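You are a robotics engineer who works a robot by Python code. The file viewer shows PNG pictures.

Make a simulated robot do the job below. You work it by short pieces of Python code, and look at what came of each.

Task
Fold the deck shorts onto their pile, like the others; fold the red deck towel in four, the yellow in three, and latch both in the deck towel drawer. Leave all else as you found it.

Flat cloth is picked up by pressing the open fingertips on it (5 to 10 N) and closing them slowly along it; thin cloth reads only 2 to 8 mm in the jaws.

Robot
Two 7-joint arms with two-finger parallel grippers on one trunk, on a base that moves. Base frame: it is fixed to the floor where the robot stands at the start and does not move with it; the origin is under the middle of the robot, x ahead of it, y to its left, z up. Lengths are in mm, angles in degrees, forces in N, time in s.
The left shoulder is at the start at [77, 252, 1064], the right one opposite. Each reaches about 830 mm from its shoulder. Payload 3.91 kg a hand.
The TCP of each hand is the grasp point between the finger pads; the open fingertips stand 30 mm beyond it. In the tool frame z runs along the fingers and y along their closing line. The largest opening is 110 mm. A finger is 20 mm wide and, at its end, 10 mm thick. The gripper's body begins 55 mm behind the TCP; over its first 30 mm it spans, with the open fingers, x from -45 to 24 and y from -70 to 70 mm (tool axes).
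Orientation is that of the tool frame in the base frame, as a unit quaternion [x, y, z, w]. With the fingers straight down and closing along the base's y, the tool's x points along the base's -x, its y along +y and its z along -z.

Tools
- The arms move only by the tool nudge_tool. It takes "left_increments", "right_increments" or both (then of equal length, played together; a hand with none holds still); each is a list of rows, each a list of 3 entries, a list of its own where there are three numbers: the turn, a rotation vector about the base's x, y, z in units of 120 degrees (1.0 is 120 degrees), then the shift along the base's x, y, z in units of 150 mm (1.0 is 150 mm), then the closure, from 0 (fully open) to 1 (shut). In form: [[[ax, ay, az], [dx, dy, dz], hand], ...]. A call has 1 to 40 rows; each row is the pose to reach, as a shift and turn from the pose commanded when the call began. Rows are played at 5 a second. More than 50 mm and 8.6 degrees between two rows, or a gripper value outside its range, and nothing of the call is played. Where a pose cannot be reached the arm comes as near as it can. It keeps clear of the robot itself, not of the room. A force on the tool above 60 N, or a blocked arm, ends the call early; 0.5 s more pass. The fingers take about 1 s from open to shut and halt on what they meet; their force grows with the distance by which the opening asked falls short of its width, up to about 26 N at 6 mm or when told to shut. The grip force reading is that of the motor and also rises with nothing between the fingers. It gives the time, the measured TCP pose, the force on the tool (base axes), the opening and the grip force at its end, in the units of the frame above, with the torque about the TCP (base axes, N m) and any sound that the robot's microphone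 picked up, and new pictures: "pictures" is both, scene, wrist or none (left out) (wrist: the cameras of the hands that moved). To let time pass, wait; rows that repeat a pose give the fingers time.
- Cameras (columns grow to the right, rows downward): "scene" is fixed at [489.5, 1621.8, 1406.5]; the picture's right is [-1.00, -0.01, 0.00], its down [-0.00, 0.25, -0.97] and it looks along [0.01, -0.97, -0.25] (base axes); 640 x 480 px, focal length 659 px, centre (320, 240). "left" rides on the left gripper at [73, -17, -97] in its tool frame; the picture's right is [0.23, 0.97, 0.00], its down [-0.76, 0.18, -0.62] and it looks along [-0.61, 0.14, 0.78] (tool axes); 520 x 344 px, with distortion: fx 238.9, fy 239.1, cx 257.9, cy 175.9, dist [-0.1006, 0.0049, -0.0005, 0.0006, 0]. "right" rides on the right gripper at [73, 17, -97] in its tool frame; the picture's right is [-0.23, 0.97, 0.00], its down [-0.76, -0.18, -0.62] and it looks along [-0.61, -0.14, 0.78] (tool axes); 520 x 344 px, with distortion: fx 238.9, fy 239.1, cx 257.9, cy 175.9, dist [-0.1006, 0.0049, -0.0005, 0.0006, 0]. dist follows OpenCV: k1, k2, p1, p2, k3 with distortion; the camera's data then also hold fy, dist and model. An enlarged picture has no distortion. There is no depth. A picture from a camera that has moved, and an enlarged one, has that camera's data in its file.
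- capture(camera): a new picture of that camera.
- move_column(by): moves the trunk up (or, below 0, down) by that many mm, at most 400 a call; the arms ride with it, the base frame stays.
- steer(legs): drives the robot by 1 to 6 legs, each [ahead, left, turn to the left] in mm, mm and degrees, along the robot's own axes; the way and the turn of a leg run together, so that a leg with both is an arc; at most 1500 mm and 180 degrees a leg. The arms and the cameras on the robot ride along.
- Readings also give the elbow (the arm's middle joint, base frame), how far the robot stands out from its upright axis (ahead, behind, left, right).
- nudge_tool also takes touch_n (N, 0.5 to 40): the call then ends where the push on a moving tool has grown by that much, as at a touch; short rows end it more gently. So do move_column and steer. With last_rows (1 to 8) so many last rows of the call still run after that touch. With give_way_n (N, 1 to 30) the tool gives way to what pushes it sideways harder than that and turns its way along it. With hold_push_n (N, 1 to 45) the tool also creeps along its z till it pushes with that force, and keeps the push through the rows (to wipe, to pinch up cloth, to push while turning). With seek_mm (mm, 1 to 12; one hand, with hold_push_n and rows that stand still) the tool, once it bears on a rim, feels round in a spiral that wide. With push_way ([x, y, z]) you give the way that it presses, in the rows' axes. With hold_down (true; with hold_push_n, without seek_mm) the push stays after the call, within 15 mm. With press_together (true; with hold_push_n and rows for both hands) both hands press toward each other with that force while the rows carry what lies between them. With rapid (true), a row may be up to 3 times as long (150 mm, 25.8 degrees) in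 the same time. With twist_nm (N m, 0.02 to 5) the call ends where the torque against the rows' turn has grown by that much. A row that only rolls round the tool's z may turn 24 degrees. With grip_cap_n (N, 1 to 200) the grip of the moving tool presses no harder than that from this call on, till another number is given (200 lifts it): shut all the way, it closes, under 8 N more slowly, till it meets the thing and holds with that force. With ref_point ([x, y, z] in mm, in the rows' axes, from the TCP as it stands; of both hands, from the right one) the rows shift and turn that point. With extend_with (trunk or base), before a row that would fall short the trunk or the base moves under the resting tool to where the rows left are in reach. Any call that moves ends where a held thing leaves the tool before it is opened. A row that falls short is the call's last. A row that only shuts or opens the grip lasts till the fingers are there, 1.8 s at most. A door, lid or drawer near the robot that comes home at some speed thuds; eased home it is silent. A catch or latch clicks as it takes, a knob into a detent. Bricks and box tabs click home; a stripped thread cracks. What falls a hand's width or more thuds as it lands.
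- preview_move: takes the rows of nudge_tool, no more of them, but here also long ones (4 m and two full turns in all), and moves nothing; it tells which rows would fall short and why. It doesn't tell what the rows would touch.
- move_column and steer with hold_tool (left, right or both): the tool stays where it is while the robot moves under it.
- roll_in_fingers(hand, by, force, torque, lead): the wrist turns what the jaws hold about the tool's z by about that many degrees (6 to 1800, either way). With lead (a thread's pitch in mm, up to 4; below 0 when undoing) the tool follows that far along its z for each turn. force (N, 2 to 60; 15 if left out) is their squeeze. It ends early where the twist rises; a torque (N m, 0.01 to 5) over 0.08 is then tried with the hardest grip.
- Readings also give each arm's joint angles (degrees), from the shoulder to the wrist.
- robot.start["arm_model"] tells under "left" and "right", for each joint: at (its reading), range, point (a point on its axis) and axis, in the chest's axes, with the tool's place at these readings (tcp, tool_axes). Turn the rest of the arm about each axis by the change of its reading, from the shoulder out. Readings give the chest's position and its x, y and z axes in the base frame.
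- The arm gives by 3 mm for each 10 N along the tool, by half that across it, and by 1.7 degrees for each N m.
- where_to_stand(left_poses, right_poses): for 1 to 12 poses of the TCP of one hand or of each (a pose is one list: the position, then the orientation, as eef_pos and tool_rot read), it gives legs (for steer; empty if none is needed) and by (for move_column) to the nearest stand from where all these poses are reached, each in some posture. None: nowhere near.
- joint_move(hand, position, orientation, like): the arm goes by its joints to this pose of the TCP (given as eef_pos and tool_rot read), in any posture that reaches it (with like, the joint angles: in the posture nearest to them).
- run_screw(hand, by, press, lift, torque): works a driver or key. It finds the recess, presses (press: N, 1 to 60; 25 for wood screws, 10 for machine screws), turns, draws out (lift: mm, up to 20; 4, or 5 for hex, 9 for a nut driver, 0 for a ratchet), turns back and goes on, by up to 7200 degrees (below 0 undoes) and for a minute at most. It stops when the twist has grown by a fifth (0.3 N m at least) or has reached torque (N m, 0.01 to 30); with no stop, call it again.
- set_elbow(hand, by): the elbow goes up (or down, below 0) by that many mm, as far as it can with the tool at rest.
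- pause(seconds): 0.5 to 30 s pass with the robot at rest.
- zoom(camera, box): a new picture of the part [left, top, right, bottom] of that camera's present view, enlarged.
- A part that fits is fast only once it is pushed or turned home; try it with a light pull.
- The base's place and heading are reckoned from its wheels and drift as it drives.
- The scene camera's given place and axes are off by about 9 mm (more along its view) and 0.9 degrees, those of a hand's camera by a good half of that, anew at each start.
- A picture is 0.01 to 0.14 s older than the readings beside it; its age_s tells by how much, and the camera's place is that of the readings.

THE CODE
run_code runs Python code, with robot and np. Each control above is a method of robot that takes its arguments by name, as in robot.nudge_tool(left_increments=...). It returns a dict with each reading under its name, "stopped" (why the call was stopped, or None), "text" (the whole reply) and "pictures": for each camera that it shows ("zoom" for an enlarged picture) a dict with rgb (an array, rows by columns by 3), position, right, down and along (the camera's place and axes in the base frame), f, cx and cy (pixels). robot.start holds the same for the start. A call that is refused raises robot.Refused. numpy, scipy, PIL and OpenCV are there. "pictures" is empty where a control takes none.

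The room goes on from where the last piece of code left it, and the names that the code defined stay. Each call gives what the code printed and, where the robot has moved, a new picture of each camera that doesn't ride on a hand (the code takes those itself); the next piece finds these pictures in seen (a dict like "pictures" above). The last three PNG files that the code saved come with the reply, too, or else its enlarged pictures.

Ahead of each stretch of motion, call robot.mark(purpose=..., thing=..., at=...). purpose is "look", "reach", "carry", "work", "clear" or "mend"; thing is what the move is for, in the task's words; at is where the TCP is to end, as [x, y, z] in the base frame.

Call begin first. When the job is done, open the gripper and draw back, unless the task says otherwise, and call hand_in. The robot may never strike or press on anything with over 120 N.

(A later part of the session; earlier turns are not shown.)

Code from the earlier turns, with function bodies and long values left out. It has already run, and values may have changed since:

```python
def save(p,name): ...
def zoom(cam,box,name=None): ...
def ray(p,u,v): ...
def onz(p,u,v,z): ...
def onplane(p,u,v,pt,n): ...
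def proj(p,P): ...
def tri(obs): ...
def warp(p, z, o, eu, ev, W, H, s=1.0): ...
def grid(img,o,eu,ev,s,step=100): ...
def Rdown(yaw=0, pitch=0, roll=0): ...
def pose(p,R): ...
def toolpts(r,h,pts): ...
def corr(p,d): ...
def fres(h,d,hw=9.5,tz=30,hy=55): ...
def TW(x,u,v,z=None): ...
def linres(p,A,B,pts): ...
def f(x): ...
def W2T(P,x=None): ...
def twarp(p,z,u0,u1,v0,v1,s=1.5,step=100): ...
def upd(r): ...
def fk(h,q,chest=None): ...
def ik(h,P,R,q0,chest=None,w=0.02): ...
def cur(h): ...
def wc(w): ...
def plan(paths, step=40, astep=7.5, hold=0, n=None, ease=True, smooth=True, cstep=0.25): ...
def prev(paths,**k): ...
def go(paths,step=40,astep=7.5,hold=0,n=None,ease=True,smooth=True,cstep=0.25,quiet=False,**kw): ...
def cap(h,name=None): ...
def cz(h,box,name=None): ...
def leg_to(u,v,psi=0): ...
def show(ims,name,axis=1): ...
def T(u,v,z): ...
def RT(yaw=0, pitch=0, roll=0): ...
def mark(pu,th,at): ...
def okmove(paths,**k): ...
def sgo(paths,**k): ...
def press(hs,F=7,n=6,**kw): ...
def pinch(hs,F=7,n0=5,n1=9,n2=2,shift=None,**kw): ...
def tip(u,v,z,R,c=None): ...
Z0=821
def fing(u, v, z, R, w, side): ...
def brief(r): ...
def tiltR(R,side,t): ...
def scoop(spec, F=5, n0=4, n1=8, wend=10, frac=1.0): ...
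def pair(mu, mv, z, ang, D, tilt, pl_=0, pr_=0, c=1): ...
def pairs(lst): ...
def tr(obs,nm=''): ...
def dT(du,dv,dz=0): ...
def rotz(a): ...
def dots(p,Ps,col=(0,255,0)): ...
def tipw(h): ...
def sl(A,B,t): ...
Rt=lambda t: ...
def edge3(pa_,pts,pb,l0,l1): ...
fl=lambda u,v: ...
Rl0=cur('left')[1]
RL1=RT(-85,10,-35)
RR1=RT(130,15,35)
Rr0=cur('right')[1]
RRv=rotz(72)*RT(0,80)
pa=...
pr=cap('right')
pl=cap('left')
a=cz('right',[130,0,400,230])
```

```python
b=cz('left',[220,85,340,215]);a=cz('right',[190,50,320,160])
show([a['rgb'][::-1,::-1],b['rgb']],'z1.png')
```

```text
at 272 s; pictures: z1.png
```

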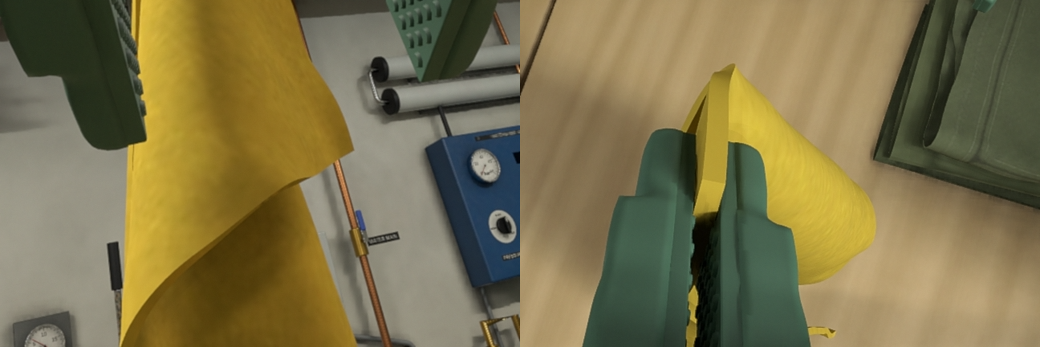

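```python
obD=(a,*fl(352,150)); obE=(a,*fl(300,181)); obF=(a,*fl(200,237)); LT0=cur('left'); tip0=tipw('left')
o,d=ray(*obD)
for t in range(260,440,30): P=o+t*d; print(t,W2T(P),round(np.linalg.norm(P-tip0)))
for ang,til,v_ in((-50,40,270),(-60,38,250),(-70,36,240)):
    Rn=rotz(ang)*RT(85,15,-til)
    pa={'left':[tip(-465,v_,1300,Rn,1)],'right':[tip(-270,290,1060,rotz(100)*RT(0,80),wc(50))]}
    print(ang,okmove(pa,astep=5)[1][:200])
```

```text
260 [-369.6  372.4 1063.4] 272
290 [-394.8  387.5 1068.9] 257
320 [-420.1  402.7 1074.5] 244
350 [-445.4  417.8 1080. ] 235
380 [-470.7  433.  1085.5] 230
410 [-496.   448.2 1091.1] 228
-50 every row is in reach
-60 every row is in reach
-70 every row is in reach
at 276 s; pictures: scene
```

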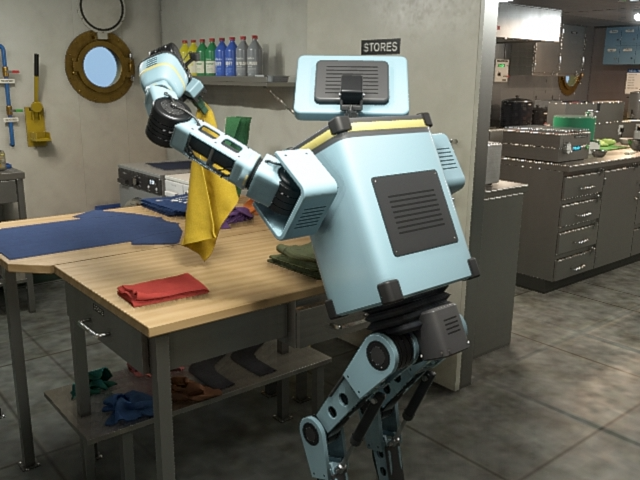

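```python
Rn=rotz(-72)*RT(85,15,-38)
pa={'left':[tip(-465,245,1300,Rn,1)],'right':[tip(-265,285,1075,rotz(100)*RT(0,78),wc(50))]}
mark('reach','yellow deck towel',pa['right'][-1][0])
sgo(pa,astep=5,hold=4)
pr=cap('right');pl=cap('left')
a=cz('right',[130,0,400,230])
show([pr['rgb'][::-1,::-1],a['rgb'][::-1,::-1],pl['rgb']],'z1.png')
s1=cz('scene',[130,90,330,280],'z2.png')
```

```text
t=280.5 stopped=None base=[-325.8 -207.2] psi=-0.2
 left: tip=[-465.7  242.3 1298.1] F=[-0.5, -0.8, 0.3] M=[0.02, 0.0, 0.03] w=3.7 g=8.6 q=[156, 25, -106, 58, 164, -115, 70] elb=[-693.   99. 1341.]
 right: tip=[-264.3  286.2 1074.6] F=[-0.6, 0.2, 0.5] M=[-0.03, -0.01, 0.0] w=49.9 g=0.1 q=[84, 41, -48, 97, 133, -65, -60] elb=[ 125.   94. 1022.]
at 282 s; pictures: scene, z1.png, z2.png
```

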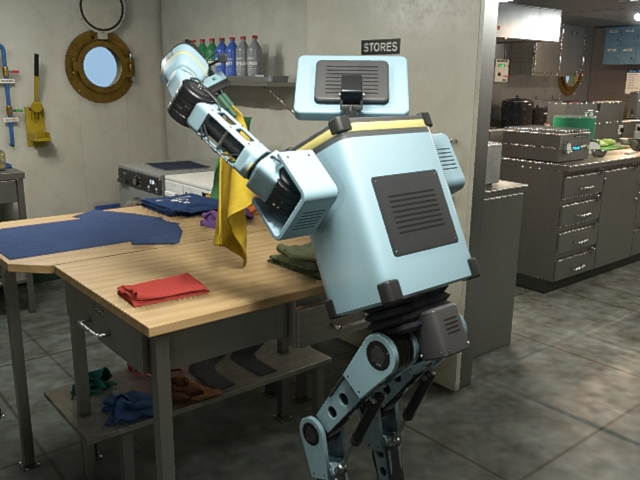

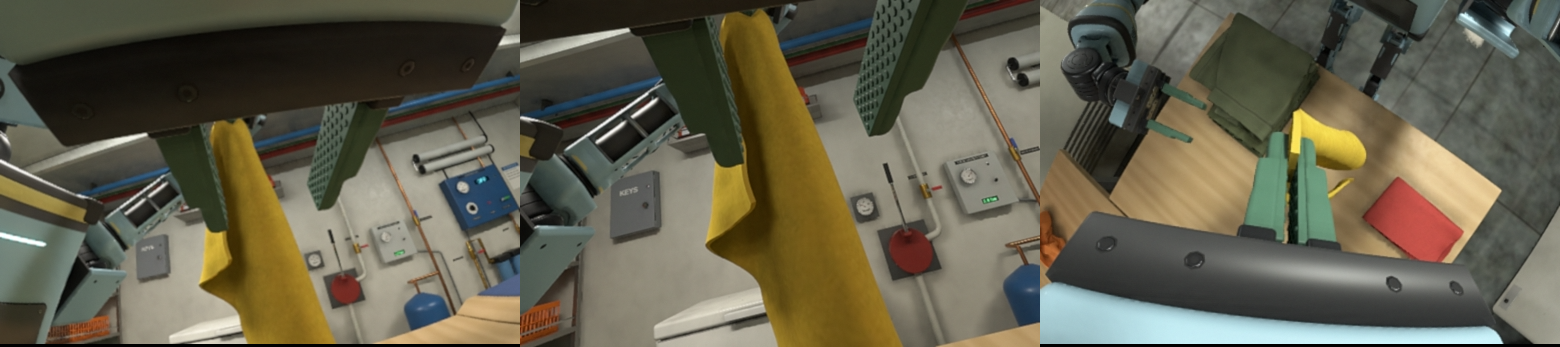

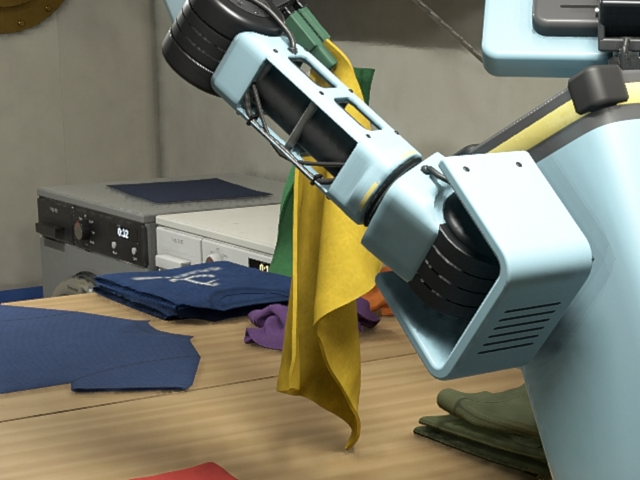

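```python
def moved(p,R,c0,c1):
    q=dict(p); q['position']=R.apply(np.array(p['position'])-c0)+c1
    for k in('right','down','along'): q[k]=R.apply(p[k])
    return q
a=cz('right',[250,40,350,140]); show([a['rgb'][::-1,::-1]],'z2.png')
obD1=(pr,519-231,343-261)
D0=tr([(moved(obD[0],rotz(-72),tip0,tipw('left')),obD[1],obD[2]),obD1],'D')
print(np.linalg.norm(T(*D0)-tipw('left')))
```

```text
D [-405.7  225.3 1069.8] [4.5, 4.5]
236.70496721393863
at 286 s; pictures: z2.png
```

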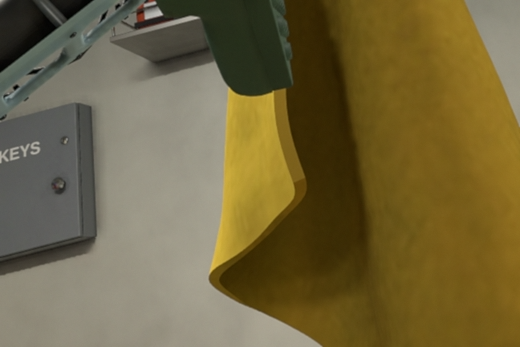

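```python
obD1=(a,*fl(299,183))
Rg=rotz(114)*RT(0,87); zt=Rg.apply([0,0,1])
G=T(*D0)-zt*28+[0,0,16]
pa={'right':[(G-30*zt,Rg,wc(38))]}
sgo(pa,step=25,astep=4,hold=2)
a3=cz('right',[190,60,330,190])
show([dots(a3,[T(*D0)])[::-1,::-1]],'z1.png')
```

```text
t=288.8 stopped=None base=[-325.8 -207.2] psi=-0.2
 left: tip=[-465.5  242.3 1298.1] F=[0.1, -0.8, 0.2] M=[0.0, 0.0, 0.07] w=3.7 g=9.7 q=[157, 25, -106, 58, 164, -115, 70] elb=[-693.   99. 1341.]
 right: tip=[-380.7  236.7 1085.7] F=[0.5, -0.1, 0.0] M=[-0.01, -0.01, -0.03] w=37.7 g=0.0 q=[85, 24, -52, 93, 134, -64, -63] elb=[ 36. 132. 996.]
at 289 s; pictures: scene, z1.png
```

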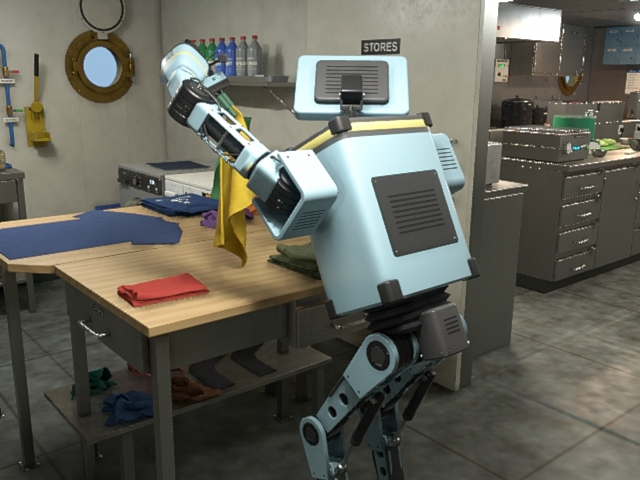

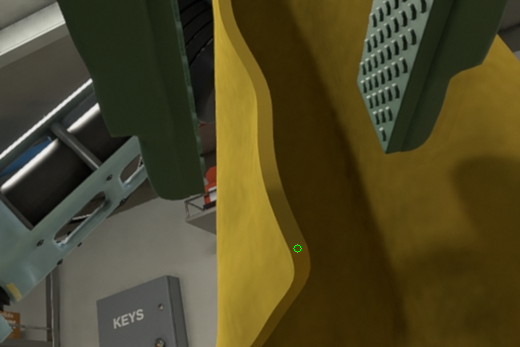

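```python
D1=tr([obD1,(a3,*fl(302,268))],'D')
yt=Rg.apply([0,1,0])
G=T(*D1)+zt*24+[0,0,16]+yt*6
sgo({'right':[(G-30*zt,Rg,wc(36))]},n=5,hold=1)
a4=cz('right',[190,60,330,190])
show([a4['rgb'][::-1,::-1]],'z1.png')
```

```text
D [-430.   219.  1071.3] [0.8, 0.8]
t=290.5 stopped=None base=[-325.8 -207.2] psi=-0.2
 left: tip=[-465.   242.1 1298.4] F=[-0.4, 0.2, -0.7] M=[0.0, 0.01, 0.04] w=3.7 g=8.8 q=[156, 25, -106, 58, 164, -115, 69] elb=[-692.   97. 1338.]
 right: tip=[-448.9  203.  1087.6] F=[-0.6, -0.1, 0.0] M=[-0.01, -0.02, 0.01] w=35.7 g=0.0 q=[85, 17, -57, 95, 129, -56, -60] elb=[ -4. 141. 992.]
at 291 s; pictures: scene, z1.png
```

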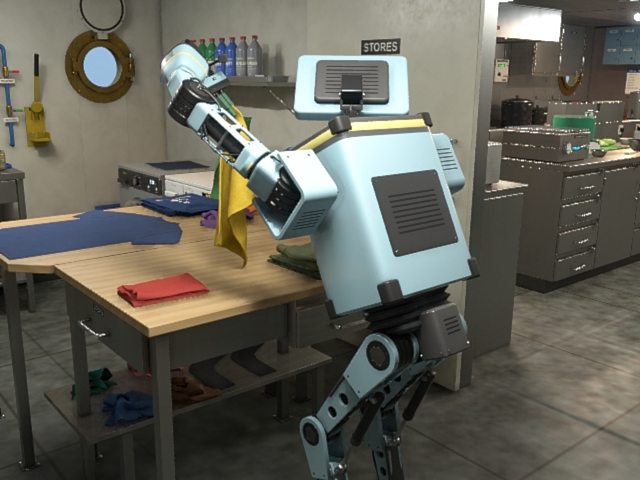

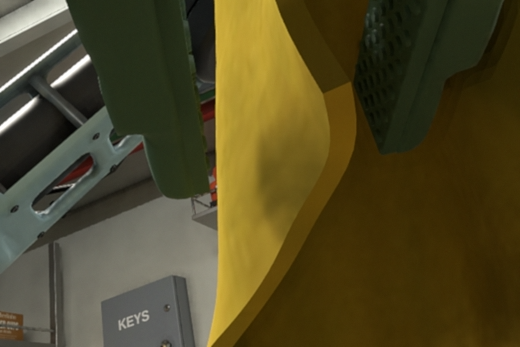

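```python
D2=tr([obD1,(a3,*fl(302,268)),(a4,*fl(338,88))],'D')
p,R=cur('right'); print('corner in tool frame',R.inv().apply(T(*D2)-p))
sgo({'right':[(p-yt*2,Rg,1)]},n=3,hold=3)
a5=cz('right',[190,60,330,190])
show([a5['rgb'][::-1,::-1]],'z1.png')
print('tips apart',np.linalg.norm(tipw('left')-tipw('right')))
```

```text
D [-403.6  226.1 1066.8] [1.6, 2.3, 0.7]
corner in tool frame [ 23.4  -2.2 -19.7]
t=292.8 stopped=None base=[-325.8 -207.2] psi=-0.2
 left: tip=[-464.9  242.2 1298.3] F=[0.0, 0.3, -0.5] M=[0.0, 0.01, 0.05] w=3.7 g=9.3 q=[156, 25, -106, 58, 164, -115, 69] elb=[-692.   97. 1338.]
 right: tip=[-450.9  205.6 1088.4] F=[0.4, -0.4, -0.5] M=[0.04, -0.02, 0.01] w=3.7 g=26.1 q=[86, 17, -57, 95, 129, -56, -59] elb=[ -3. 141. 991.] 
 
tips apart 213.58762387201293
at 293 s; pictures: scene, z1.png
```

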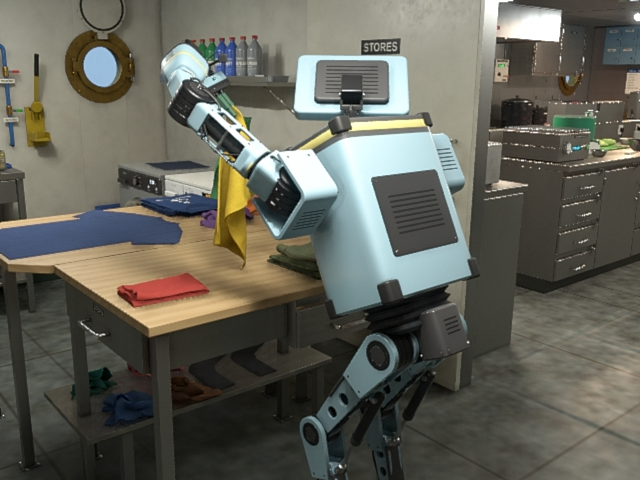

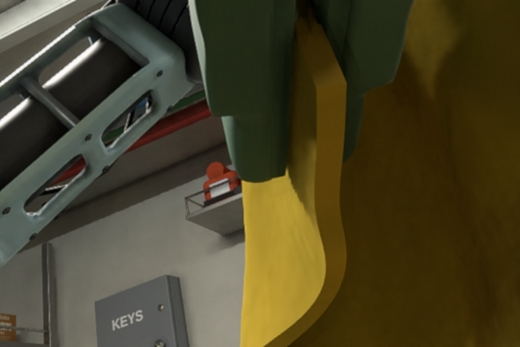

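```python
p,R=cur('right'); print('D tool',R.inv().apply(onplane(a5,*fl(331,83),p,R.apply([0,1,0]))-p))
b=cz('left',[220,85,340,215]);p,R=cur('left'); print('B tool',R.inv().apply(onplane(b,190,181,p,R.apply([0,1,0]))-p)); show([b['rgb']],'z2.png')
Rl0=cur('left')[1];Rr0=cur('right')[1]
RL1=RT(90,8,-58);RR1=RT(90,25,10)
pa={'left':[tip(-515,310,1290,sl(Rl0,RL1,.5),1),tip(-578,375,1262,RL1,1)],
    'right':[tip(-385,290,1140,sl(Rr0,RR1,.5),1),tip(-366,375,1228,RR1,1)]}
print(okmove(pa,astep=6,step=30))
```

```text
D tool [ 24.2   0.  -25.5]
B tool [14.  -0.   5.1]
(True, 'every row is in reach', 17)
at 294 s; pictures: scene, z2.png
```

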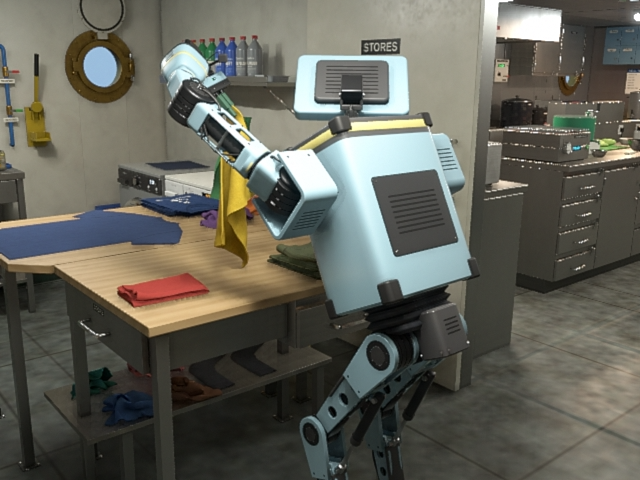

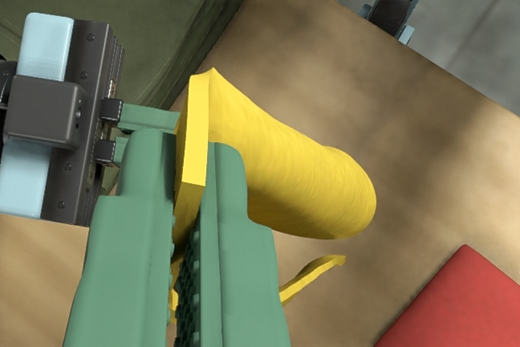

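```python
RR1=RT(90,25,3)
pa['right'][1]=tip(-366,375,1225,RR1,1)
mark('work','yellow deck towel',pa['left'][-1][0])
sgo(pa,astep=6,step=30,hold=4)
pr=cap('right');pl=cap('left')
show([pl['rgb'],pr['rgb']],'z1.png')
s1=cz('scene',[110,90,330,290],'z2.png')
```

```text
t=298.8 stopped=None base=[-325.8 -207.2] psi=-0.2
 left: tip=[-577.4  377.  1263.3] F=[0.4, -0.2, 0.0] M=[-0.06, 0.02, -0.05] w=3.7 g=9.3 q=[138, 49, -83, 63, 144, -85, 121] elb=[-810.   75. 1237.]
 right: tip=[-365.6  373.4 1223.6] F=[0.4, -0.1, -0.4] M=[0.03, 0.01, 0.03] w=3.7 g=26.7 q=[147, 0, -86, 61, 94, -94, -27] elb=[-101.  141. 1319.]
at 300 s; pictures: scene, z1.png, z2.png
```

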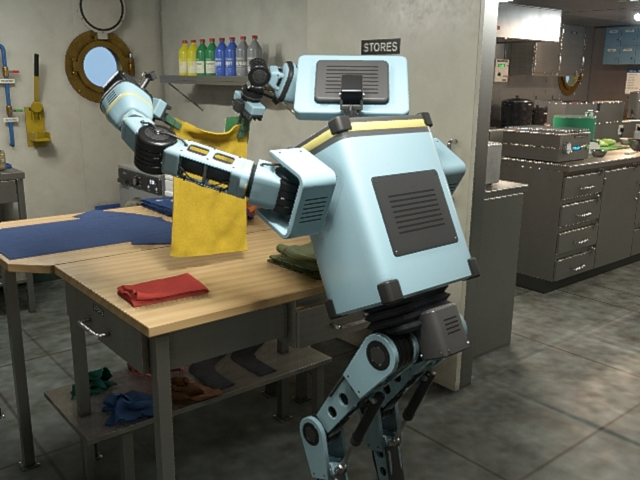

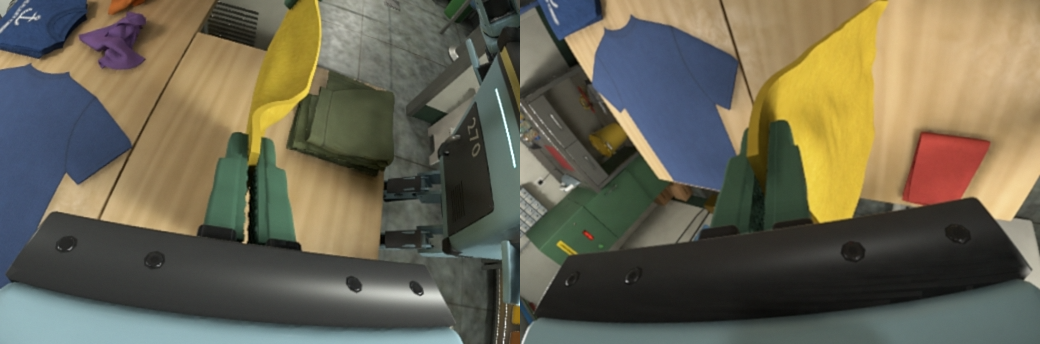

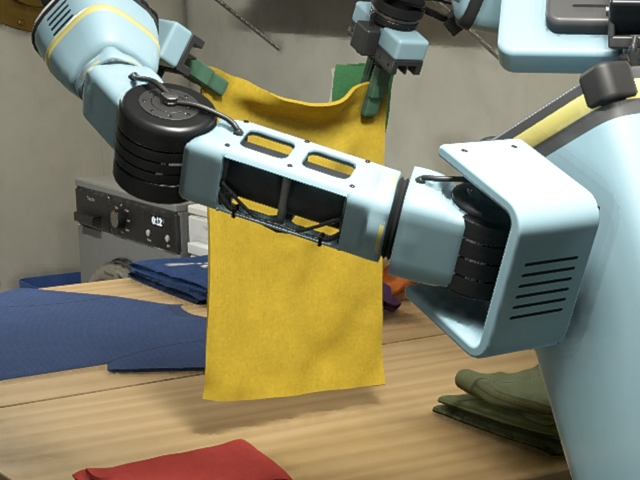

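```python
def onv(p,u,v,vv): return W2T(onplane(p,u,v,T(0,vv,0),dT(0,1)))
for nm,(u,v) in dict(bl=(204,399),br=(385,383),ltip=(224,92),rtip=(368,114),topmid=(320,104)).items(): print(nm,onv(s1,u,v,375))
print('bl',tr([(s1,204,399),(pr,292,232)]),'br',tr([(s1,385,383),(pr,366,0)]))
show([twarp(pl,835,-700,-200,0,450,1.0,50),twarp(pr,835,-900,-400,0,450,1.0,50)],'z3.png')
```

```text
bl [-629.2  375.   873.1]
br [-357.4  375.   850.3]
ltip [-583.4  375.  1255.2]
rtip [-376.2  375.  1218.1]
topmid [-448.4  375.  1234.4]
 [-676.1  409.9  973.3] [114.9, 114.9]
 [-364.2  348.8  855.7] [8.7, 8.7]
bl [-676.1  409.9  973.3] br [-364.2  348.8  855.7]
at 300 s; pictures: z3.png
```

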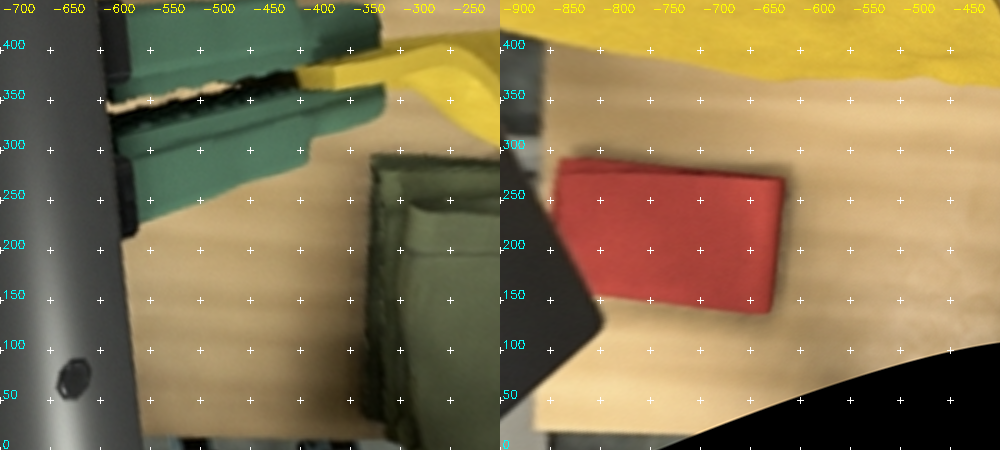

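```python
def YP(v,c,pl_,pr_,roll=-58):
    # c: clearance of the bottom edge if it hung straight
    return tip(-590,v,Z0+386+c,RT(90,pl_,roll),1),tip(-361,v,Z0+362+c,RT(90,pr_,2),1)
w=[YP(440,28,14,30),YP(462,12,16,32),YP(405,-20,14,28),YP(335,-78,12,22),YP(235,-172,8,14),YP(115,-268,4,6)]
pa={'left':[x[0] for x in w],'right':[x[1] for x in w]}
print(okmove(pa,step=24))
```

```text
(True, 'every row is in reach', 24)
at 302 s; pictures: scene
```

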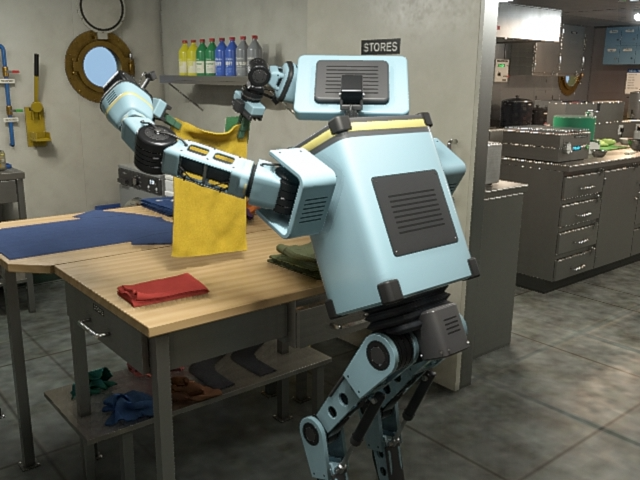

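```python
sgo({'left':pa['left'][:4],'right':pa['right'][:4]},step=22)
pr=cap('right');pl=cap('left')
show([pl['rgb'],pr['rgb']],'z1.png')
s1=cz('scene',[140,190,290,290],'z2.png')
```

```text
t=304.8 stopped=None base=[-325.8 -207.2] psi=-0.2
 left: tip=[-589.3  334.9 1127.5] F=[-1.2, -1.1, -0.9] M=[-0.04, 0.05, 0.0] w=3.7 g=9.2 q=[127, 68, -87, 93, 141, -65, 117] elb=[-875.    7. 1173.]
 right: tip=[-361.9  338.  1105.8] F=[1.6, 1.8, 0.6] M=[-0.04, -0.1, 0.03] w=3.7 g=25.9 q=[140, 7, -92, 84, 92, -86, -12] elb=[ -63.  160. 1280.]
at 306 s; pictures: scene, z1.png, z2.png
```

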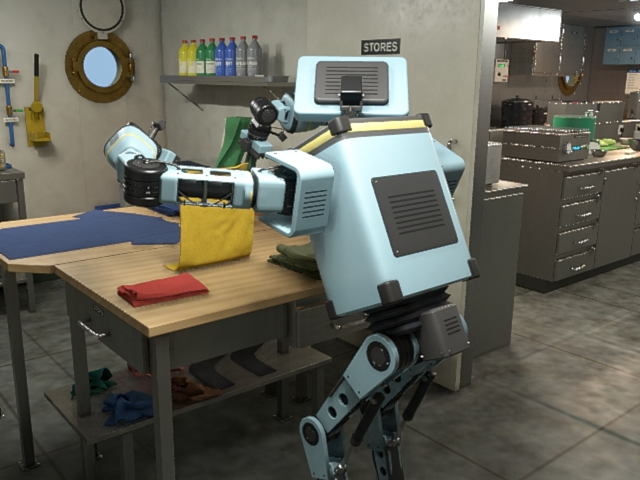

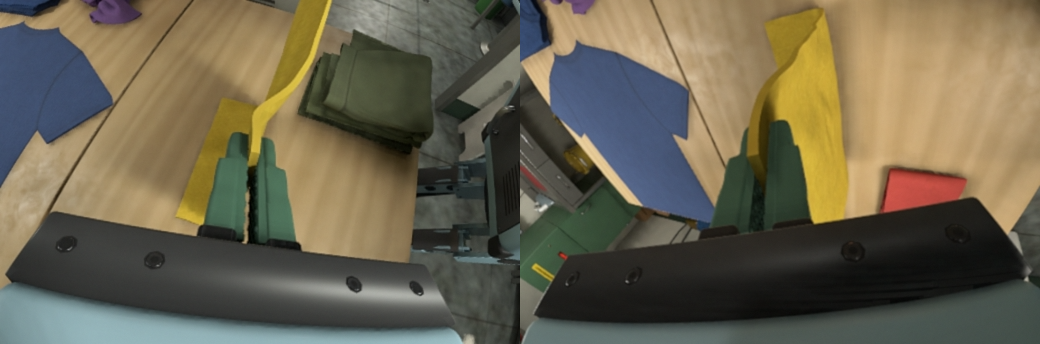

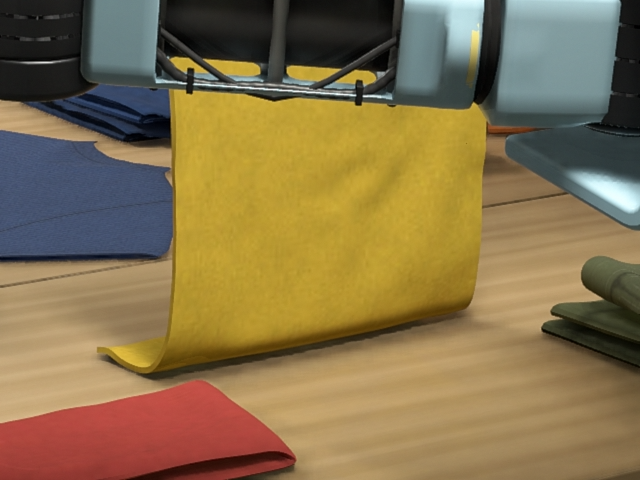

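```python
print(W2T(onz(pl,176,217,824)),W2T(onz(pl,221,99,824)),W2T(onz(pr,245,23,824)))
def YP(v,c,pl_,pr_,roll=-58):
    return tip(-588,v,Z0+386+c,RT(90,pl_,roll),1),tip(-363,v,Z0+363+c,RT(90,pr_,2),1)
w=[YP(235,-172,8,14),YP(108,-272,4,6)]
sgo({'left':[x[0] for x in w],'right':[x[1] for x in w]},step=24,hold=1)
pr=cap('right');pl=cap('left')
show([pl['rgb'],pr['rgb']],'z1.png')
s1=cz('scene',[120,200,290,310],'z2.png')
show([twarp(p,824,-680,-280,50,480,0.8,50) for p in (pl,pr)],'z3.png')
```

```text
[-612.9  450.   824. ] [-344.4  463.8  824. ] [-338.7  460.8  824. ]
t=309.0 stopped=None base=[-325.8 -207.2] psi=-0.2
 left: tip=[-588.4  107.   936.6] F=[-2.0, -0.9, -1.0] M=[-0.07, 0.0, 0.03] w=3.7 g=9.5 q=[106, 99, -99, 131, 139, -50, 94] elb=[-914. -170. 1141.]
 right: tip=[-362.9  106.6  912.3] F=[1.9, 1.1, -0.2] M=[-0.04, -0.06, 0.02] w=3.5 g=26.1 q=[127, 6, -100, 122, 88, -78, 26] elb=[ -71.  185. 1196.]
at 309 s; pictures: scene, z1.png, z2.png, z3.png
```

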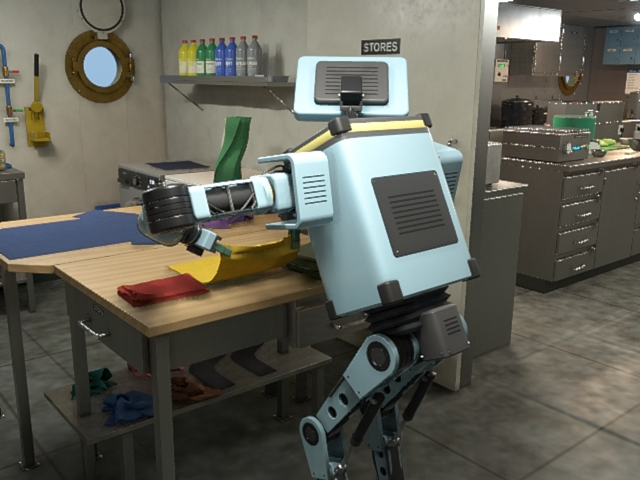

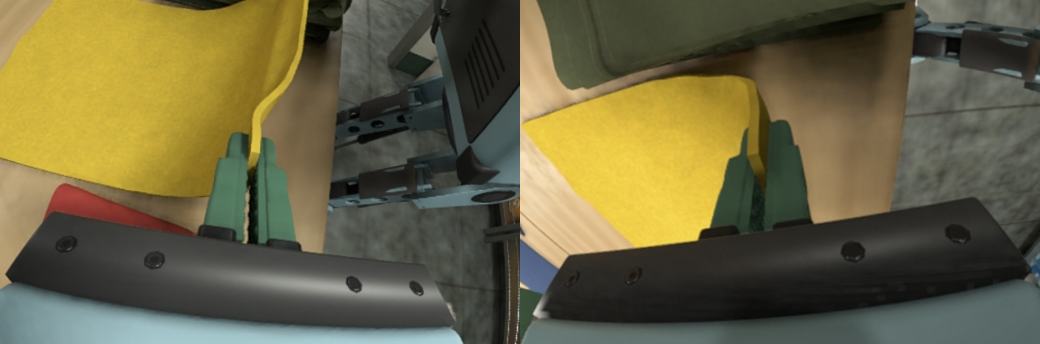

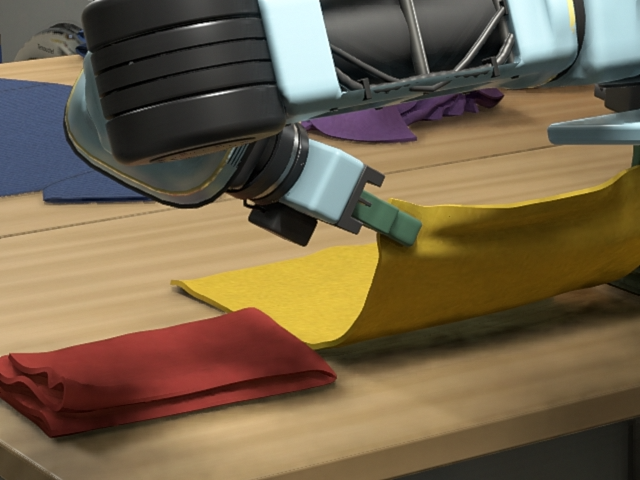

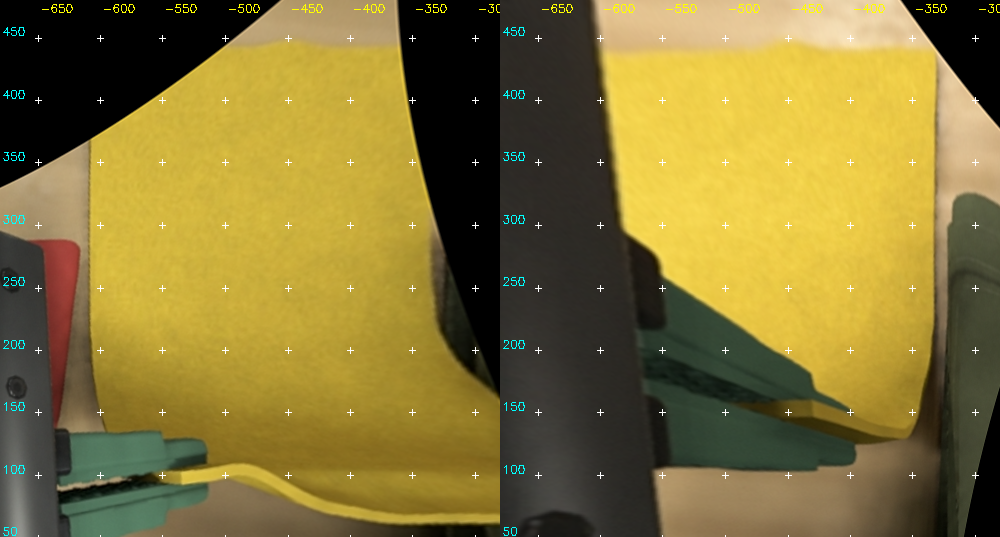

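```python
BODY=np.array([[x,y,z] for x in(-45,24) for y in(-70,70) for z in(-55,-85)]+[[-62,y,z] for y in(-22,22) for z in(-70,-125)]+[[x,y,z] for x in(55,95) for y in(-38,38) for z in(-78,-118)],float)
def lowest(w): P=w[0]+w[1].apply(BODY); k=np.argmin(P[:,2]); return W2T(P[k]),BODY[k]
pa={'left':[tip(-587,165,Z0+112,RT(90,-2,-55),1),tip(-586,225,Z0+85,RT(90,-12,-50),1),tip(-586,260,Z0+48,RT(90,-20,-42),1),tip(-586,270,Z0+24,RT(90,-24,-38),1)],
    'right':[tip(-362,155,Z0+84,RT(90,-5,1),1),tip(-361,200,Z0+62,RT(90,-20,0),1),tip(-361,228,Z0+34,RT(90,-33,0),1),tip(-361,236,Z0+15,RT(90,-38,0),1)]}
print(lowest(pa['left'][-1]),lowest(pa['right'][-1]))
print(okmove(pa,step=18,astep=5))
```

```text
(array([-651.7,  368.5,  856. ]), array([-45., -70., -55.])) (array([-406. ,  343.5,  859.9]), array([-45., -70., -55.]))
(True, 'every row is in reach', 14)
at 309 s; pictures: scene
```

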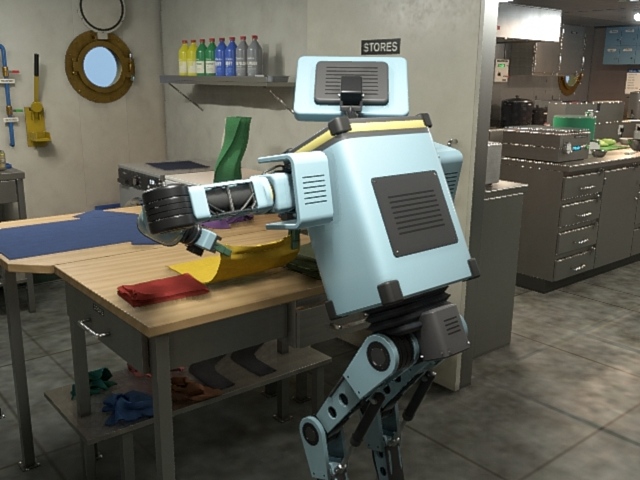

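```python
mark('work','yellow deck towel',pa['left'][-1][0])
sgo(pa,step=18,astep=5,hold=1)
pr=cap('right');pl=cap('left')
show([pl['rgb'],pr['rgb']],'z1.png')
s1=cz('scene',[130,210,290,310],'z2.png')
```

```text
t=312.2 stopped=None base=[-325.8 -207.2] psi=-0.2
 left: tip=[-586.4  269.9  844.3] F=[-3.8, -2.1, 0.3] M=[-0.04, 0.09, 0.05] w=3.9 g=9.1 q=[109, 50, -104, 76, 134, -82, 97] elb=[-812.   87. 1108.]
 right: tip=[-362.   235.5  836. ] F=[1.7, 1.7, 0.0] M=[-0.02, -0.12, -0.06] w=3.5 g=26.0 q=[105, -4, -97, 50, 117, -100, -35] elb=[-131.  178. 1075.]
at 312 s; pictures: scene, z1.png, z2.png
```

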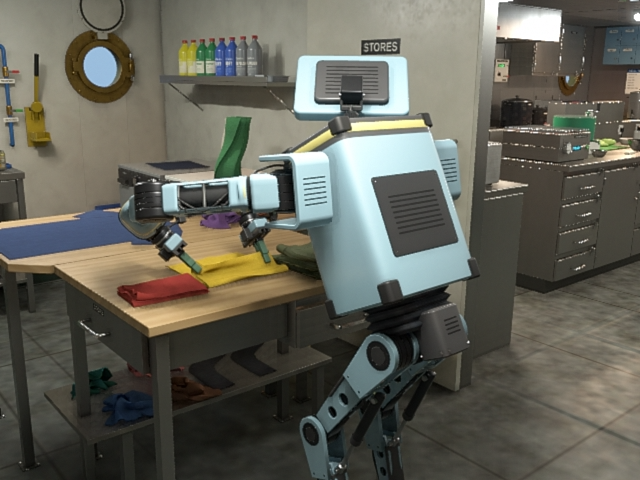

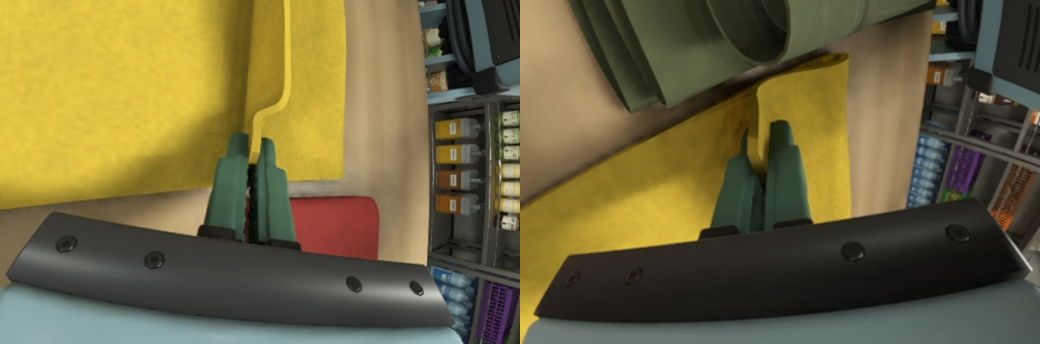

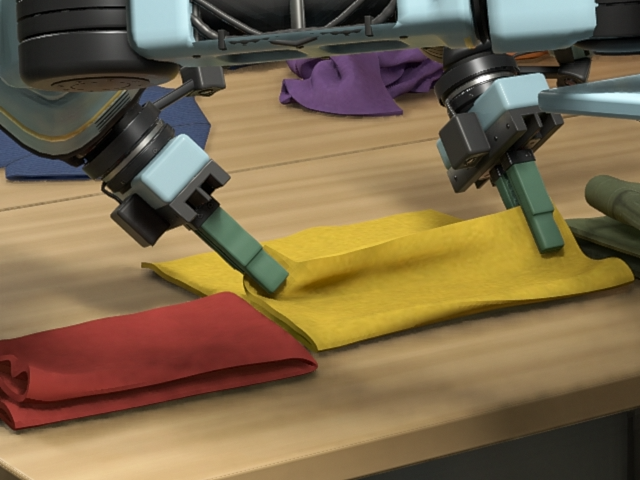

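```python
mark('clear','yellow deck towel',T(-460,380,1000))
pa={'left':[tip(-587,272,Z0+26,RT(90,-22,-37),wc(24)),tip(-590,308,Z0+26,RT(90,-15,-32),wc(28)),tip(-575,335,Z0+75,RT(90,-8,-20),wc(44)),tip(-455,385,Z0+160,RT(90,0,-3),wc(50))],
    'right':[tip(-361,238,Z0+21,RT(90,-35,0),wc(22)),tip(-361,300,Z0+20,RT(90,-18,0),wc(26)),tip(-345,335,Z0+80,RT(90,-8,0),wc(44)),tip(-230,385,Z0+160,RT(90,0,0),wc(50))]}
print(okmove(pa,step=24,cstep=.08))
sgo(pa,step=24,cstep=.08)
lg=leg_to(-455,-203,0);print(lg)
mark('reach','yellow deck towel',T(-585,390,1010))
r=upd(robot.steer(legs=[lg]));brief(r)
pr=cap('right');pl=cap('left')
show([pl['rgb'],pr['rgb']],'z1.png')
s1=cz('scene',[130,210,290,310],'z2.png')
show([twarp(p,826,-680,-280,100,500,0.7,50) for p in (pl,pr)],'z3.png')
```

```text
(True, 'every row is in reach', 17)
t=316.2 stopped=None base=[-325.8 -207.2] psi=-0.2
 left: tip=[-457.5  385.8  982.1] F=[-0.7, -0.4, 1.0] M=[-0.03, -0.01, 0.0] w=49.1 g=0.1 q=[134, 22, -110, 75, 111, -80, 138] elb=[-676.  164. 1233.]
 right: tip=[-226.8  383.9  979.7] F=[-0.2, -0.3, 0.8] M=[-0.04, -0.01, -0.02] w=49.7 g=0.0 q=[126, 18, -97, 71, 101, -90, -37] elb=[  -4.  176. 1196.] 
 
[4.031978705281415, 129.1893474912755, 0.1557277905593466]
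t=318.3 stopped=None base=[-450.5 -207.5] psi=0.2
 left: tip=[-585.   388.3  982.3] F=[0.5, -0.2, 0.4] M=[-0.01, 0.03, 0.0] w=49.1 g=0.1 q=[134, 22, -110, 75, 111, -80, 138] elb=[-807.  161. 1233.]
 right: tip=[-358.5  387.5  980.5] F=[0.9, 0.5, 0.3] M=[-0.02, -0.03, 0.0] w=49.7 g=0.0 q=[126, 18, -97, 71, 101, -90, -37] elb=[-133.  182. 1201.]
at 318 s; pictures: scene, z1.png, z2.png, z3.png
```

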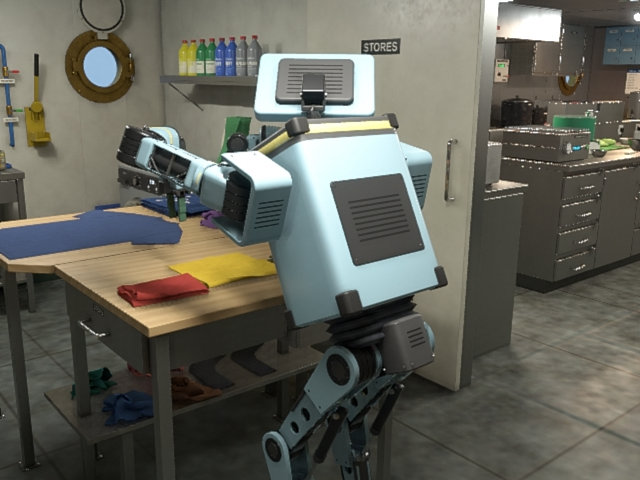

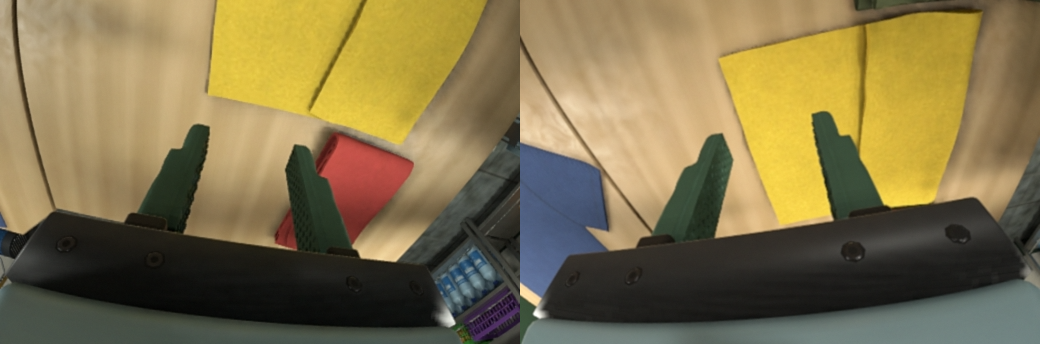

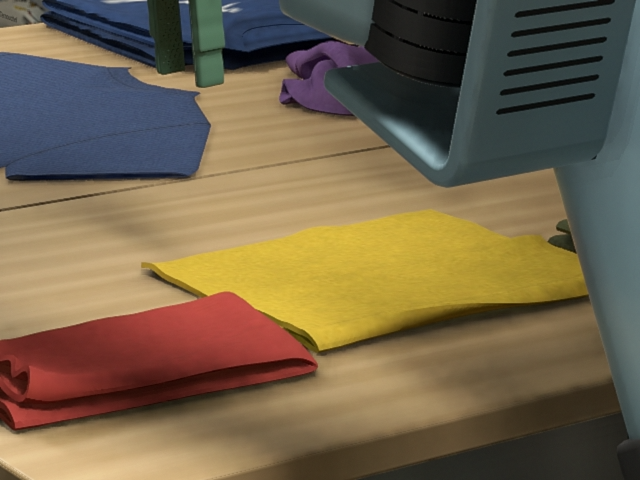

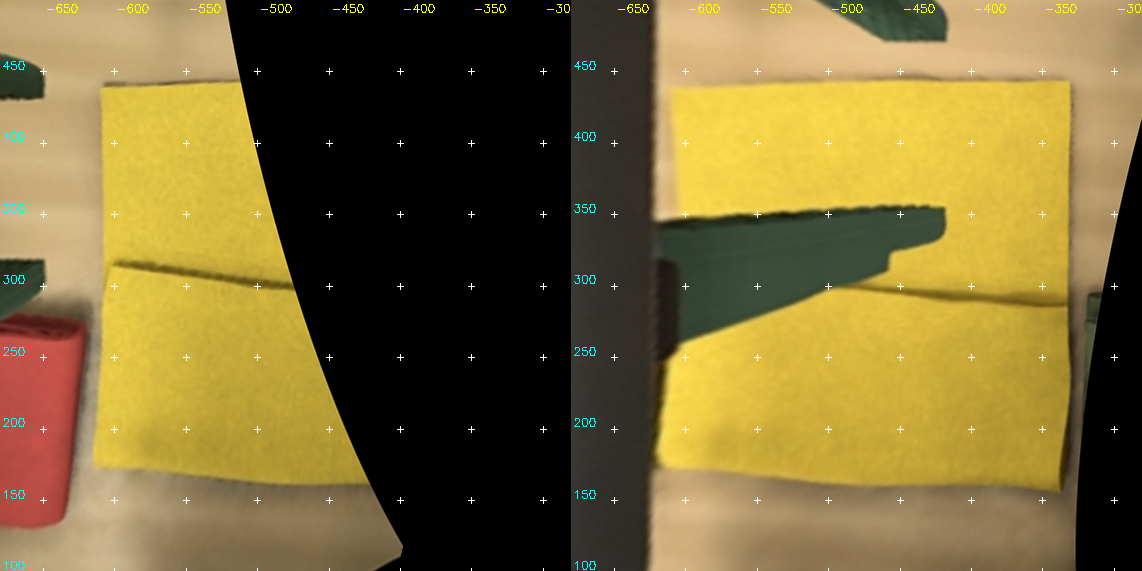

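```python
mark('mend','yellow deck towel',T(-588,200,858))
sgo({'left':[tip(-588,240,Z0+60,RT(90,0,0),wc(30)),tip(-588,226,Z0+14,RT(90,0,0),wc(26))]},quiet=True)
sgo({'left':[tip(-588,225,827.6,RT(90,0,0),wc(26))]},n=2,hold=2)
sgo({'left':[tip(-588,203,827.4,RT(90,0,0),wc(26))]},n=5,hold=2)
pr=cap('right');pl=cap('left')
show([twarp(p,826,-680,-280,100,500,0.7,50) for p in (pl,pr)],'z3.png')
```

```text
t=321.1 stopped=None base=[-450.6 -207.6] psi=0.2
 left: tip=[-588.8  225.4  828.4] F=[0.6, -0.6, 2.0] M=[-0.03, -0.01, -0.04] w=26.1 g=0.1 q=[128, 30, -122, 114, 90, -63, 171] elb=[-849.  153. 1191.]
 right: tip=[-358.3  387.4  980.4] F=[-0.9, 0.3, 0.1] M=[-0.01, 0.02, -0.01] w=49.7 g=0.1 q=[127, 18, -97, 71, 101, -90, -37] elb=[-131.  180. 1199.] 
 
t=322.6 stopped=None base=[-450.6 -207.6] psi=0.2
 left: tip=[-585.8  202.9  827.4] F=[-0.1, -1.3, 2.8] M=[0.0, -0.04, -0.03] w=26.1 g=0.0 q=[108, 37, -98, 119, 78, -81, 173] elb=[-886.  135. 1099.]
 right: tip=[-358.2  387.3  980.6] F=[-0.4, 0.0, 0.1] M=[-0.01, 0.02, -0.03] w=49.7 g=0.0 q=[126, 18, -97, 71, 101, -90, -37] elb=[-131.  181. 1198.]
at 323 s; pictures: scene, z3.png
```

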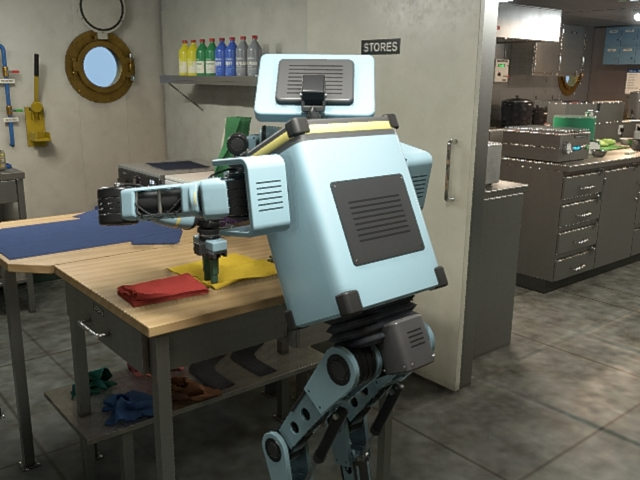

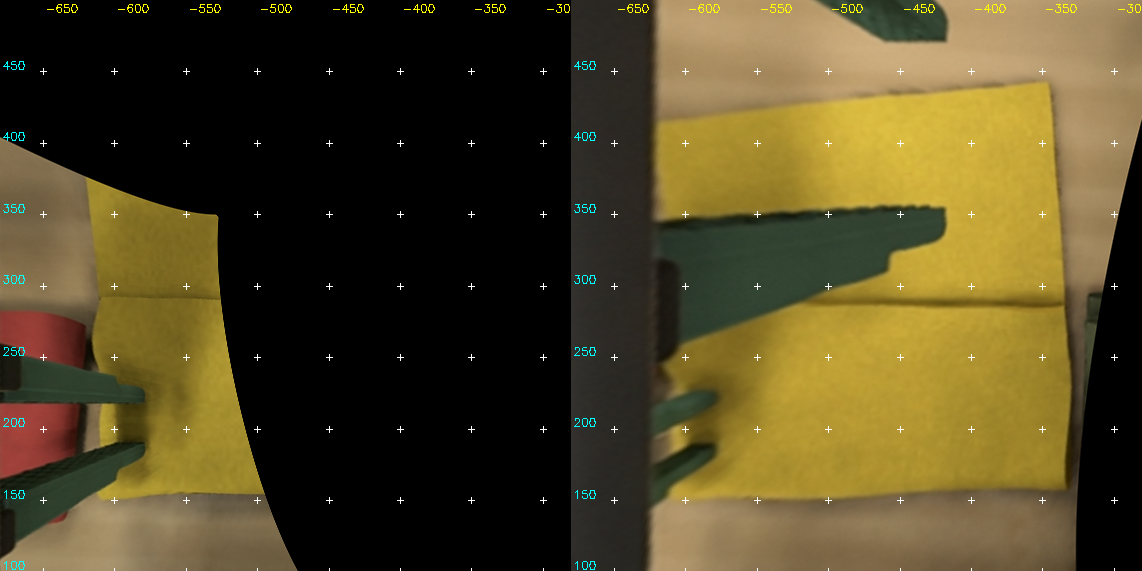

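```python
pa={'right':[tip(-500,385,Z0+70,RT(90,8,8),wc(30)),tip(-560,378,Z0+9,RT(90,4,10),wc(14))]}
sgo(pa,step=30,quiet=True)
r=sgo({'right':[tip(-560,378,Z0+2.5,RT(90,4,10),wc(14))]},n=2,hold=2)
pr=cap('right');pl=cap('left')
show([pl['rgb'],pr['rgb']],'z1.png')
```

```text
t=326.2 stopped=None base=[-450.6 -207.6] psi=0.2
 left: tip=[-585.9  202.9  827.2] F=[0.5, -1.5, 3.3] M=[-0.04, -0.02, 0.01] w=26.1 g=0.0 q=[108, 37, -98, 119, 77, -81, 173] elb=[-884.  136. 1098.]
 right: tip=[-560.9  380.2  826.1] F=[-0.1, -0.7, 4.4] M=[0.01, 0.06, -0.02] w=13.5 g=0.1 q=[109, -8, -99, 49, 92, -69, -32] elb=[-282.  177. 1100.]
at 326 s; pictures: scene, z1.png
```

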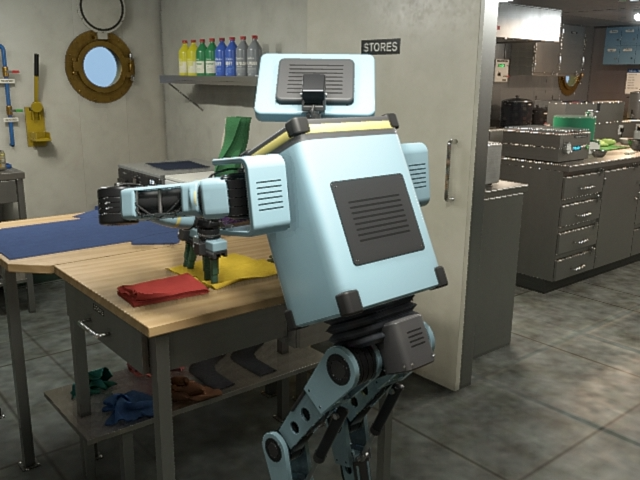

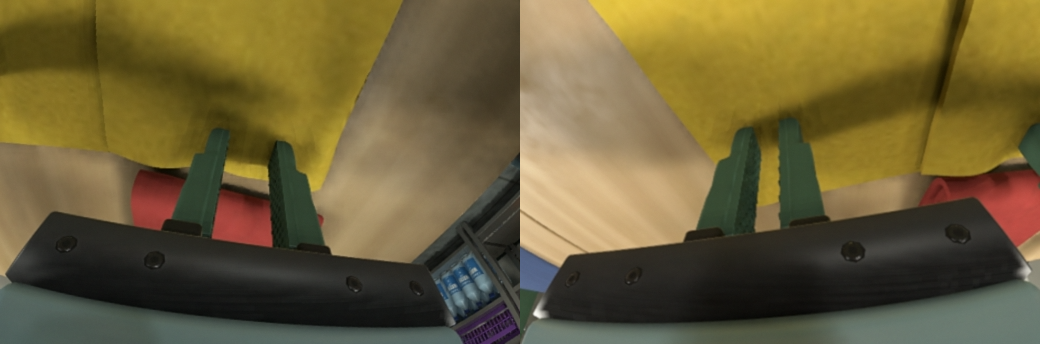

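```python
sgo({'left':[tip(-586,179,828,RT(90,0,0),wc(26))]},n=5,hold=1)
pr=cap('right');pl=cap('left')
w1=twarp(pl,826,-680,-280,100,500,0.7,50)
mark('reach','yellow deck towel',T(-600,400,900))
pa={'left':[tip(-586,181,Z0+45,RT(90,0,0),wc(30)),tip(-588,260,Z0+110,RT(90,0,0),wc(44)),tip(-590,355,Z0+120,RT(90,0,0),wc(46))],
    'right':[tip(-555,381,Z0+45,RT(90,3,8),wc(20)),tip(-440,385,Z0+110,RT(90,0,3),wc(44)),tip(-368,385,Z0+120,RT(90,0,0),wc(46))]}
sgo(pa,step=32)
pr=cap('right');pl=cap('left')
show([w1]+[twarp(p,826,-680,-280,100,500,0.7,50) for p in (pl,pr)],'z3.png')
```

```text
t=327.6 stopped=None base=[-450.7 -207.5] psi=0.2
 left: tip=[-587.1  179.   829. ] F=[1.6, -1.9, 3.8] M=[-0.03, -0.02, 0.02] w=26.1 g=0.1 q=[90, 38, -80, 123, 70, -96, 172] elb=[-887.  110. 1027.]
 right: tip=[-560.8  379.9  826.1] F=[-0.7, -0.6, 3.8] M=[0.06, 0.05, -0.01] w=13.6 g=0.8 q=[108, -8, -99, 49, 92, -69, -32] elb=[-282.  180. 1099.] 
 
t=330.1 stopped=None base=[-450.7 -207.5] psi=0.2
 left: tip=[-589.6  353.6  941.2] F=[0.7, 0.1, 0.8] M=[-0.02, 0.01, -0.03] w=46.2 g=0.0 q=[105, 25, -72, 84, 79, -103, 146] elb=[-824.  163. 1097.]
 right: tip=[-367.2  382.4  939.5] F=[-0.4, 0.1, 0.5] M=[0.01, 0.0, 0.03] w=45.4 g=0.1 q=[121, 18, -97, 73, 96, -86, -35] elb=[-131.  183. 1177.]
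at 330 s; pictures: scene, z3.png
```

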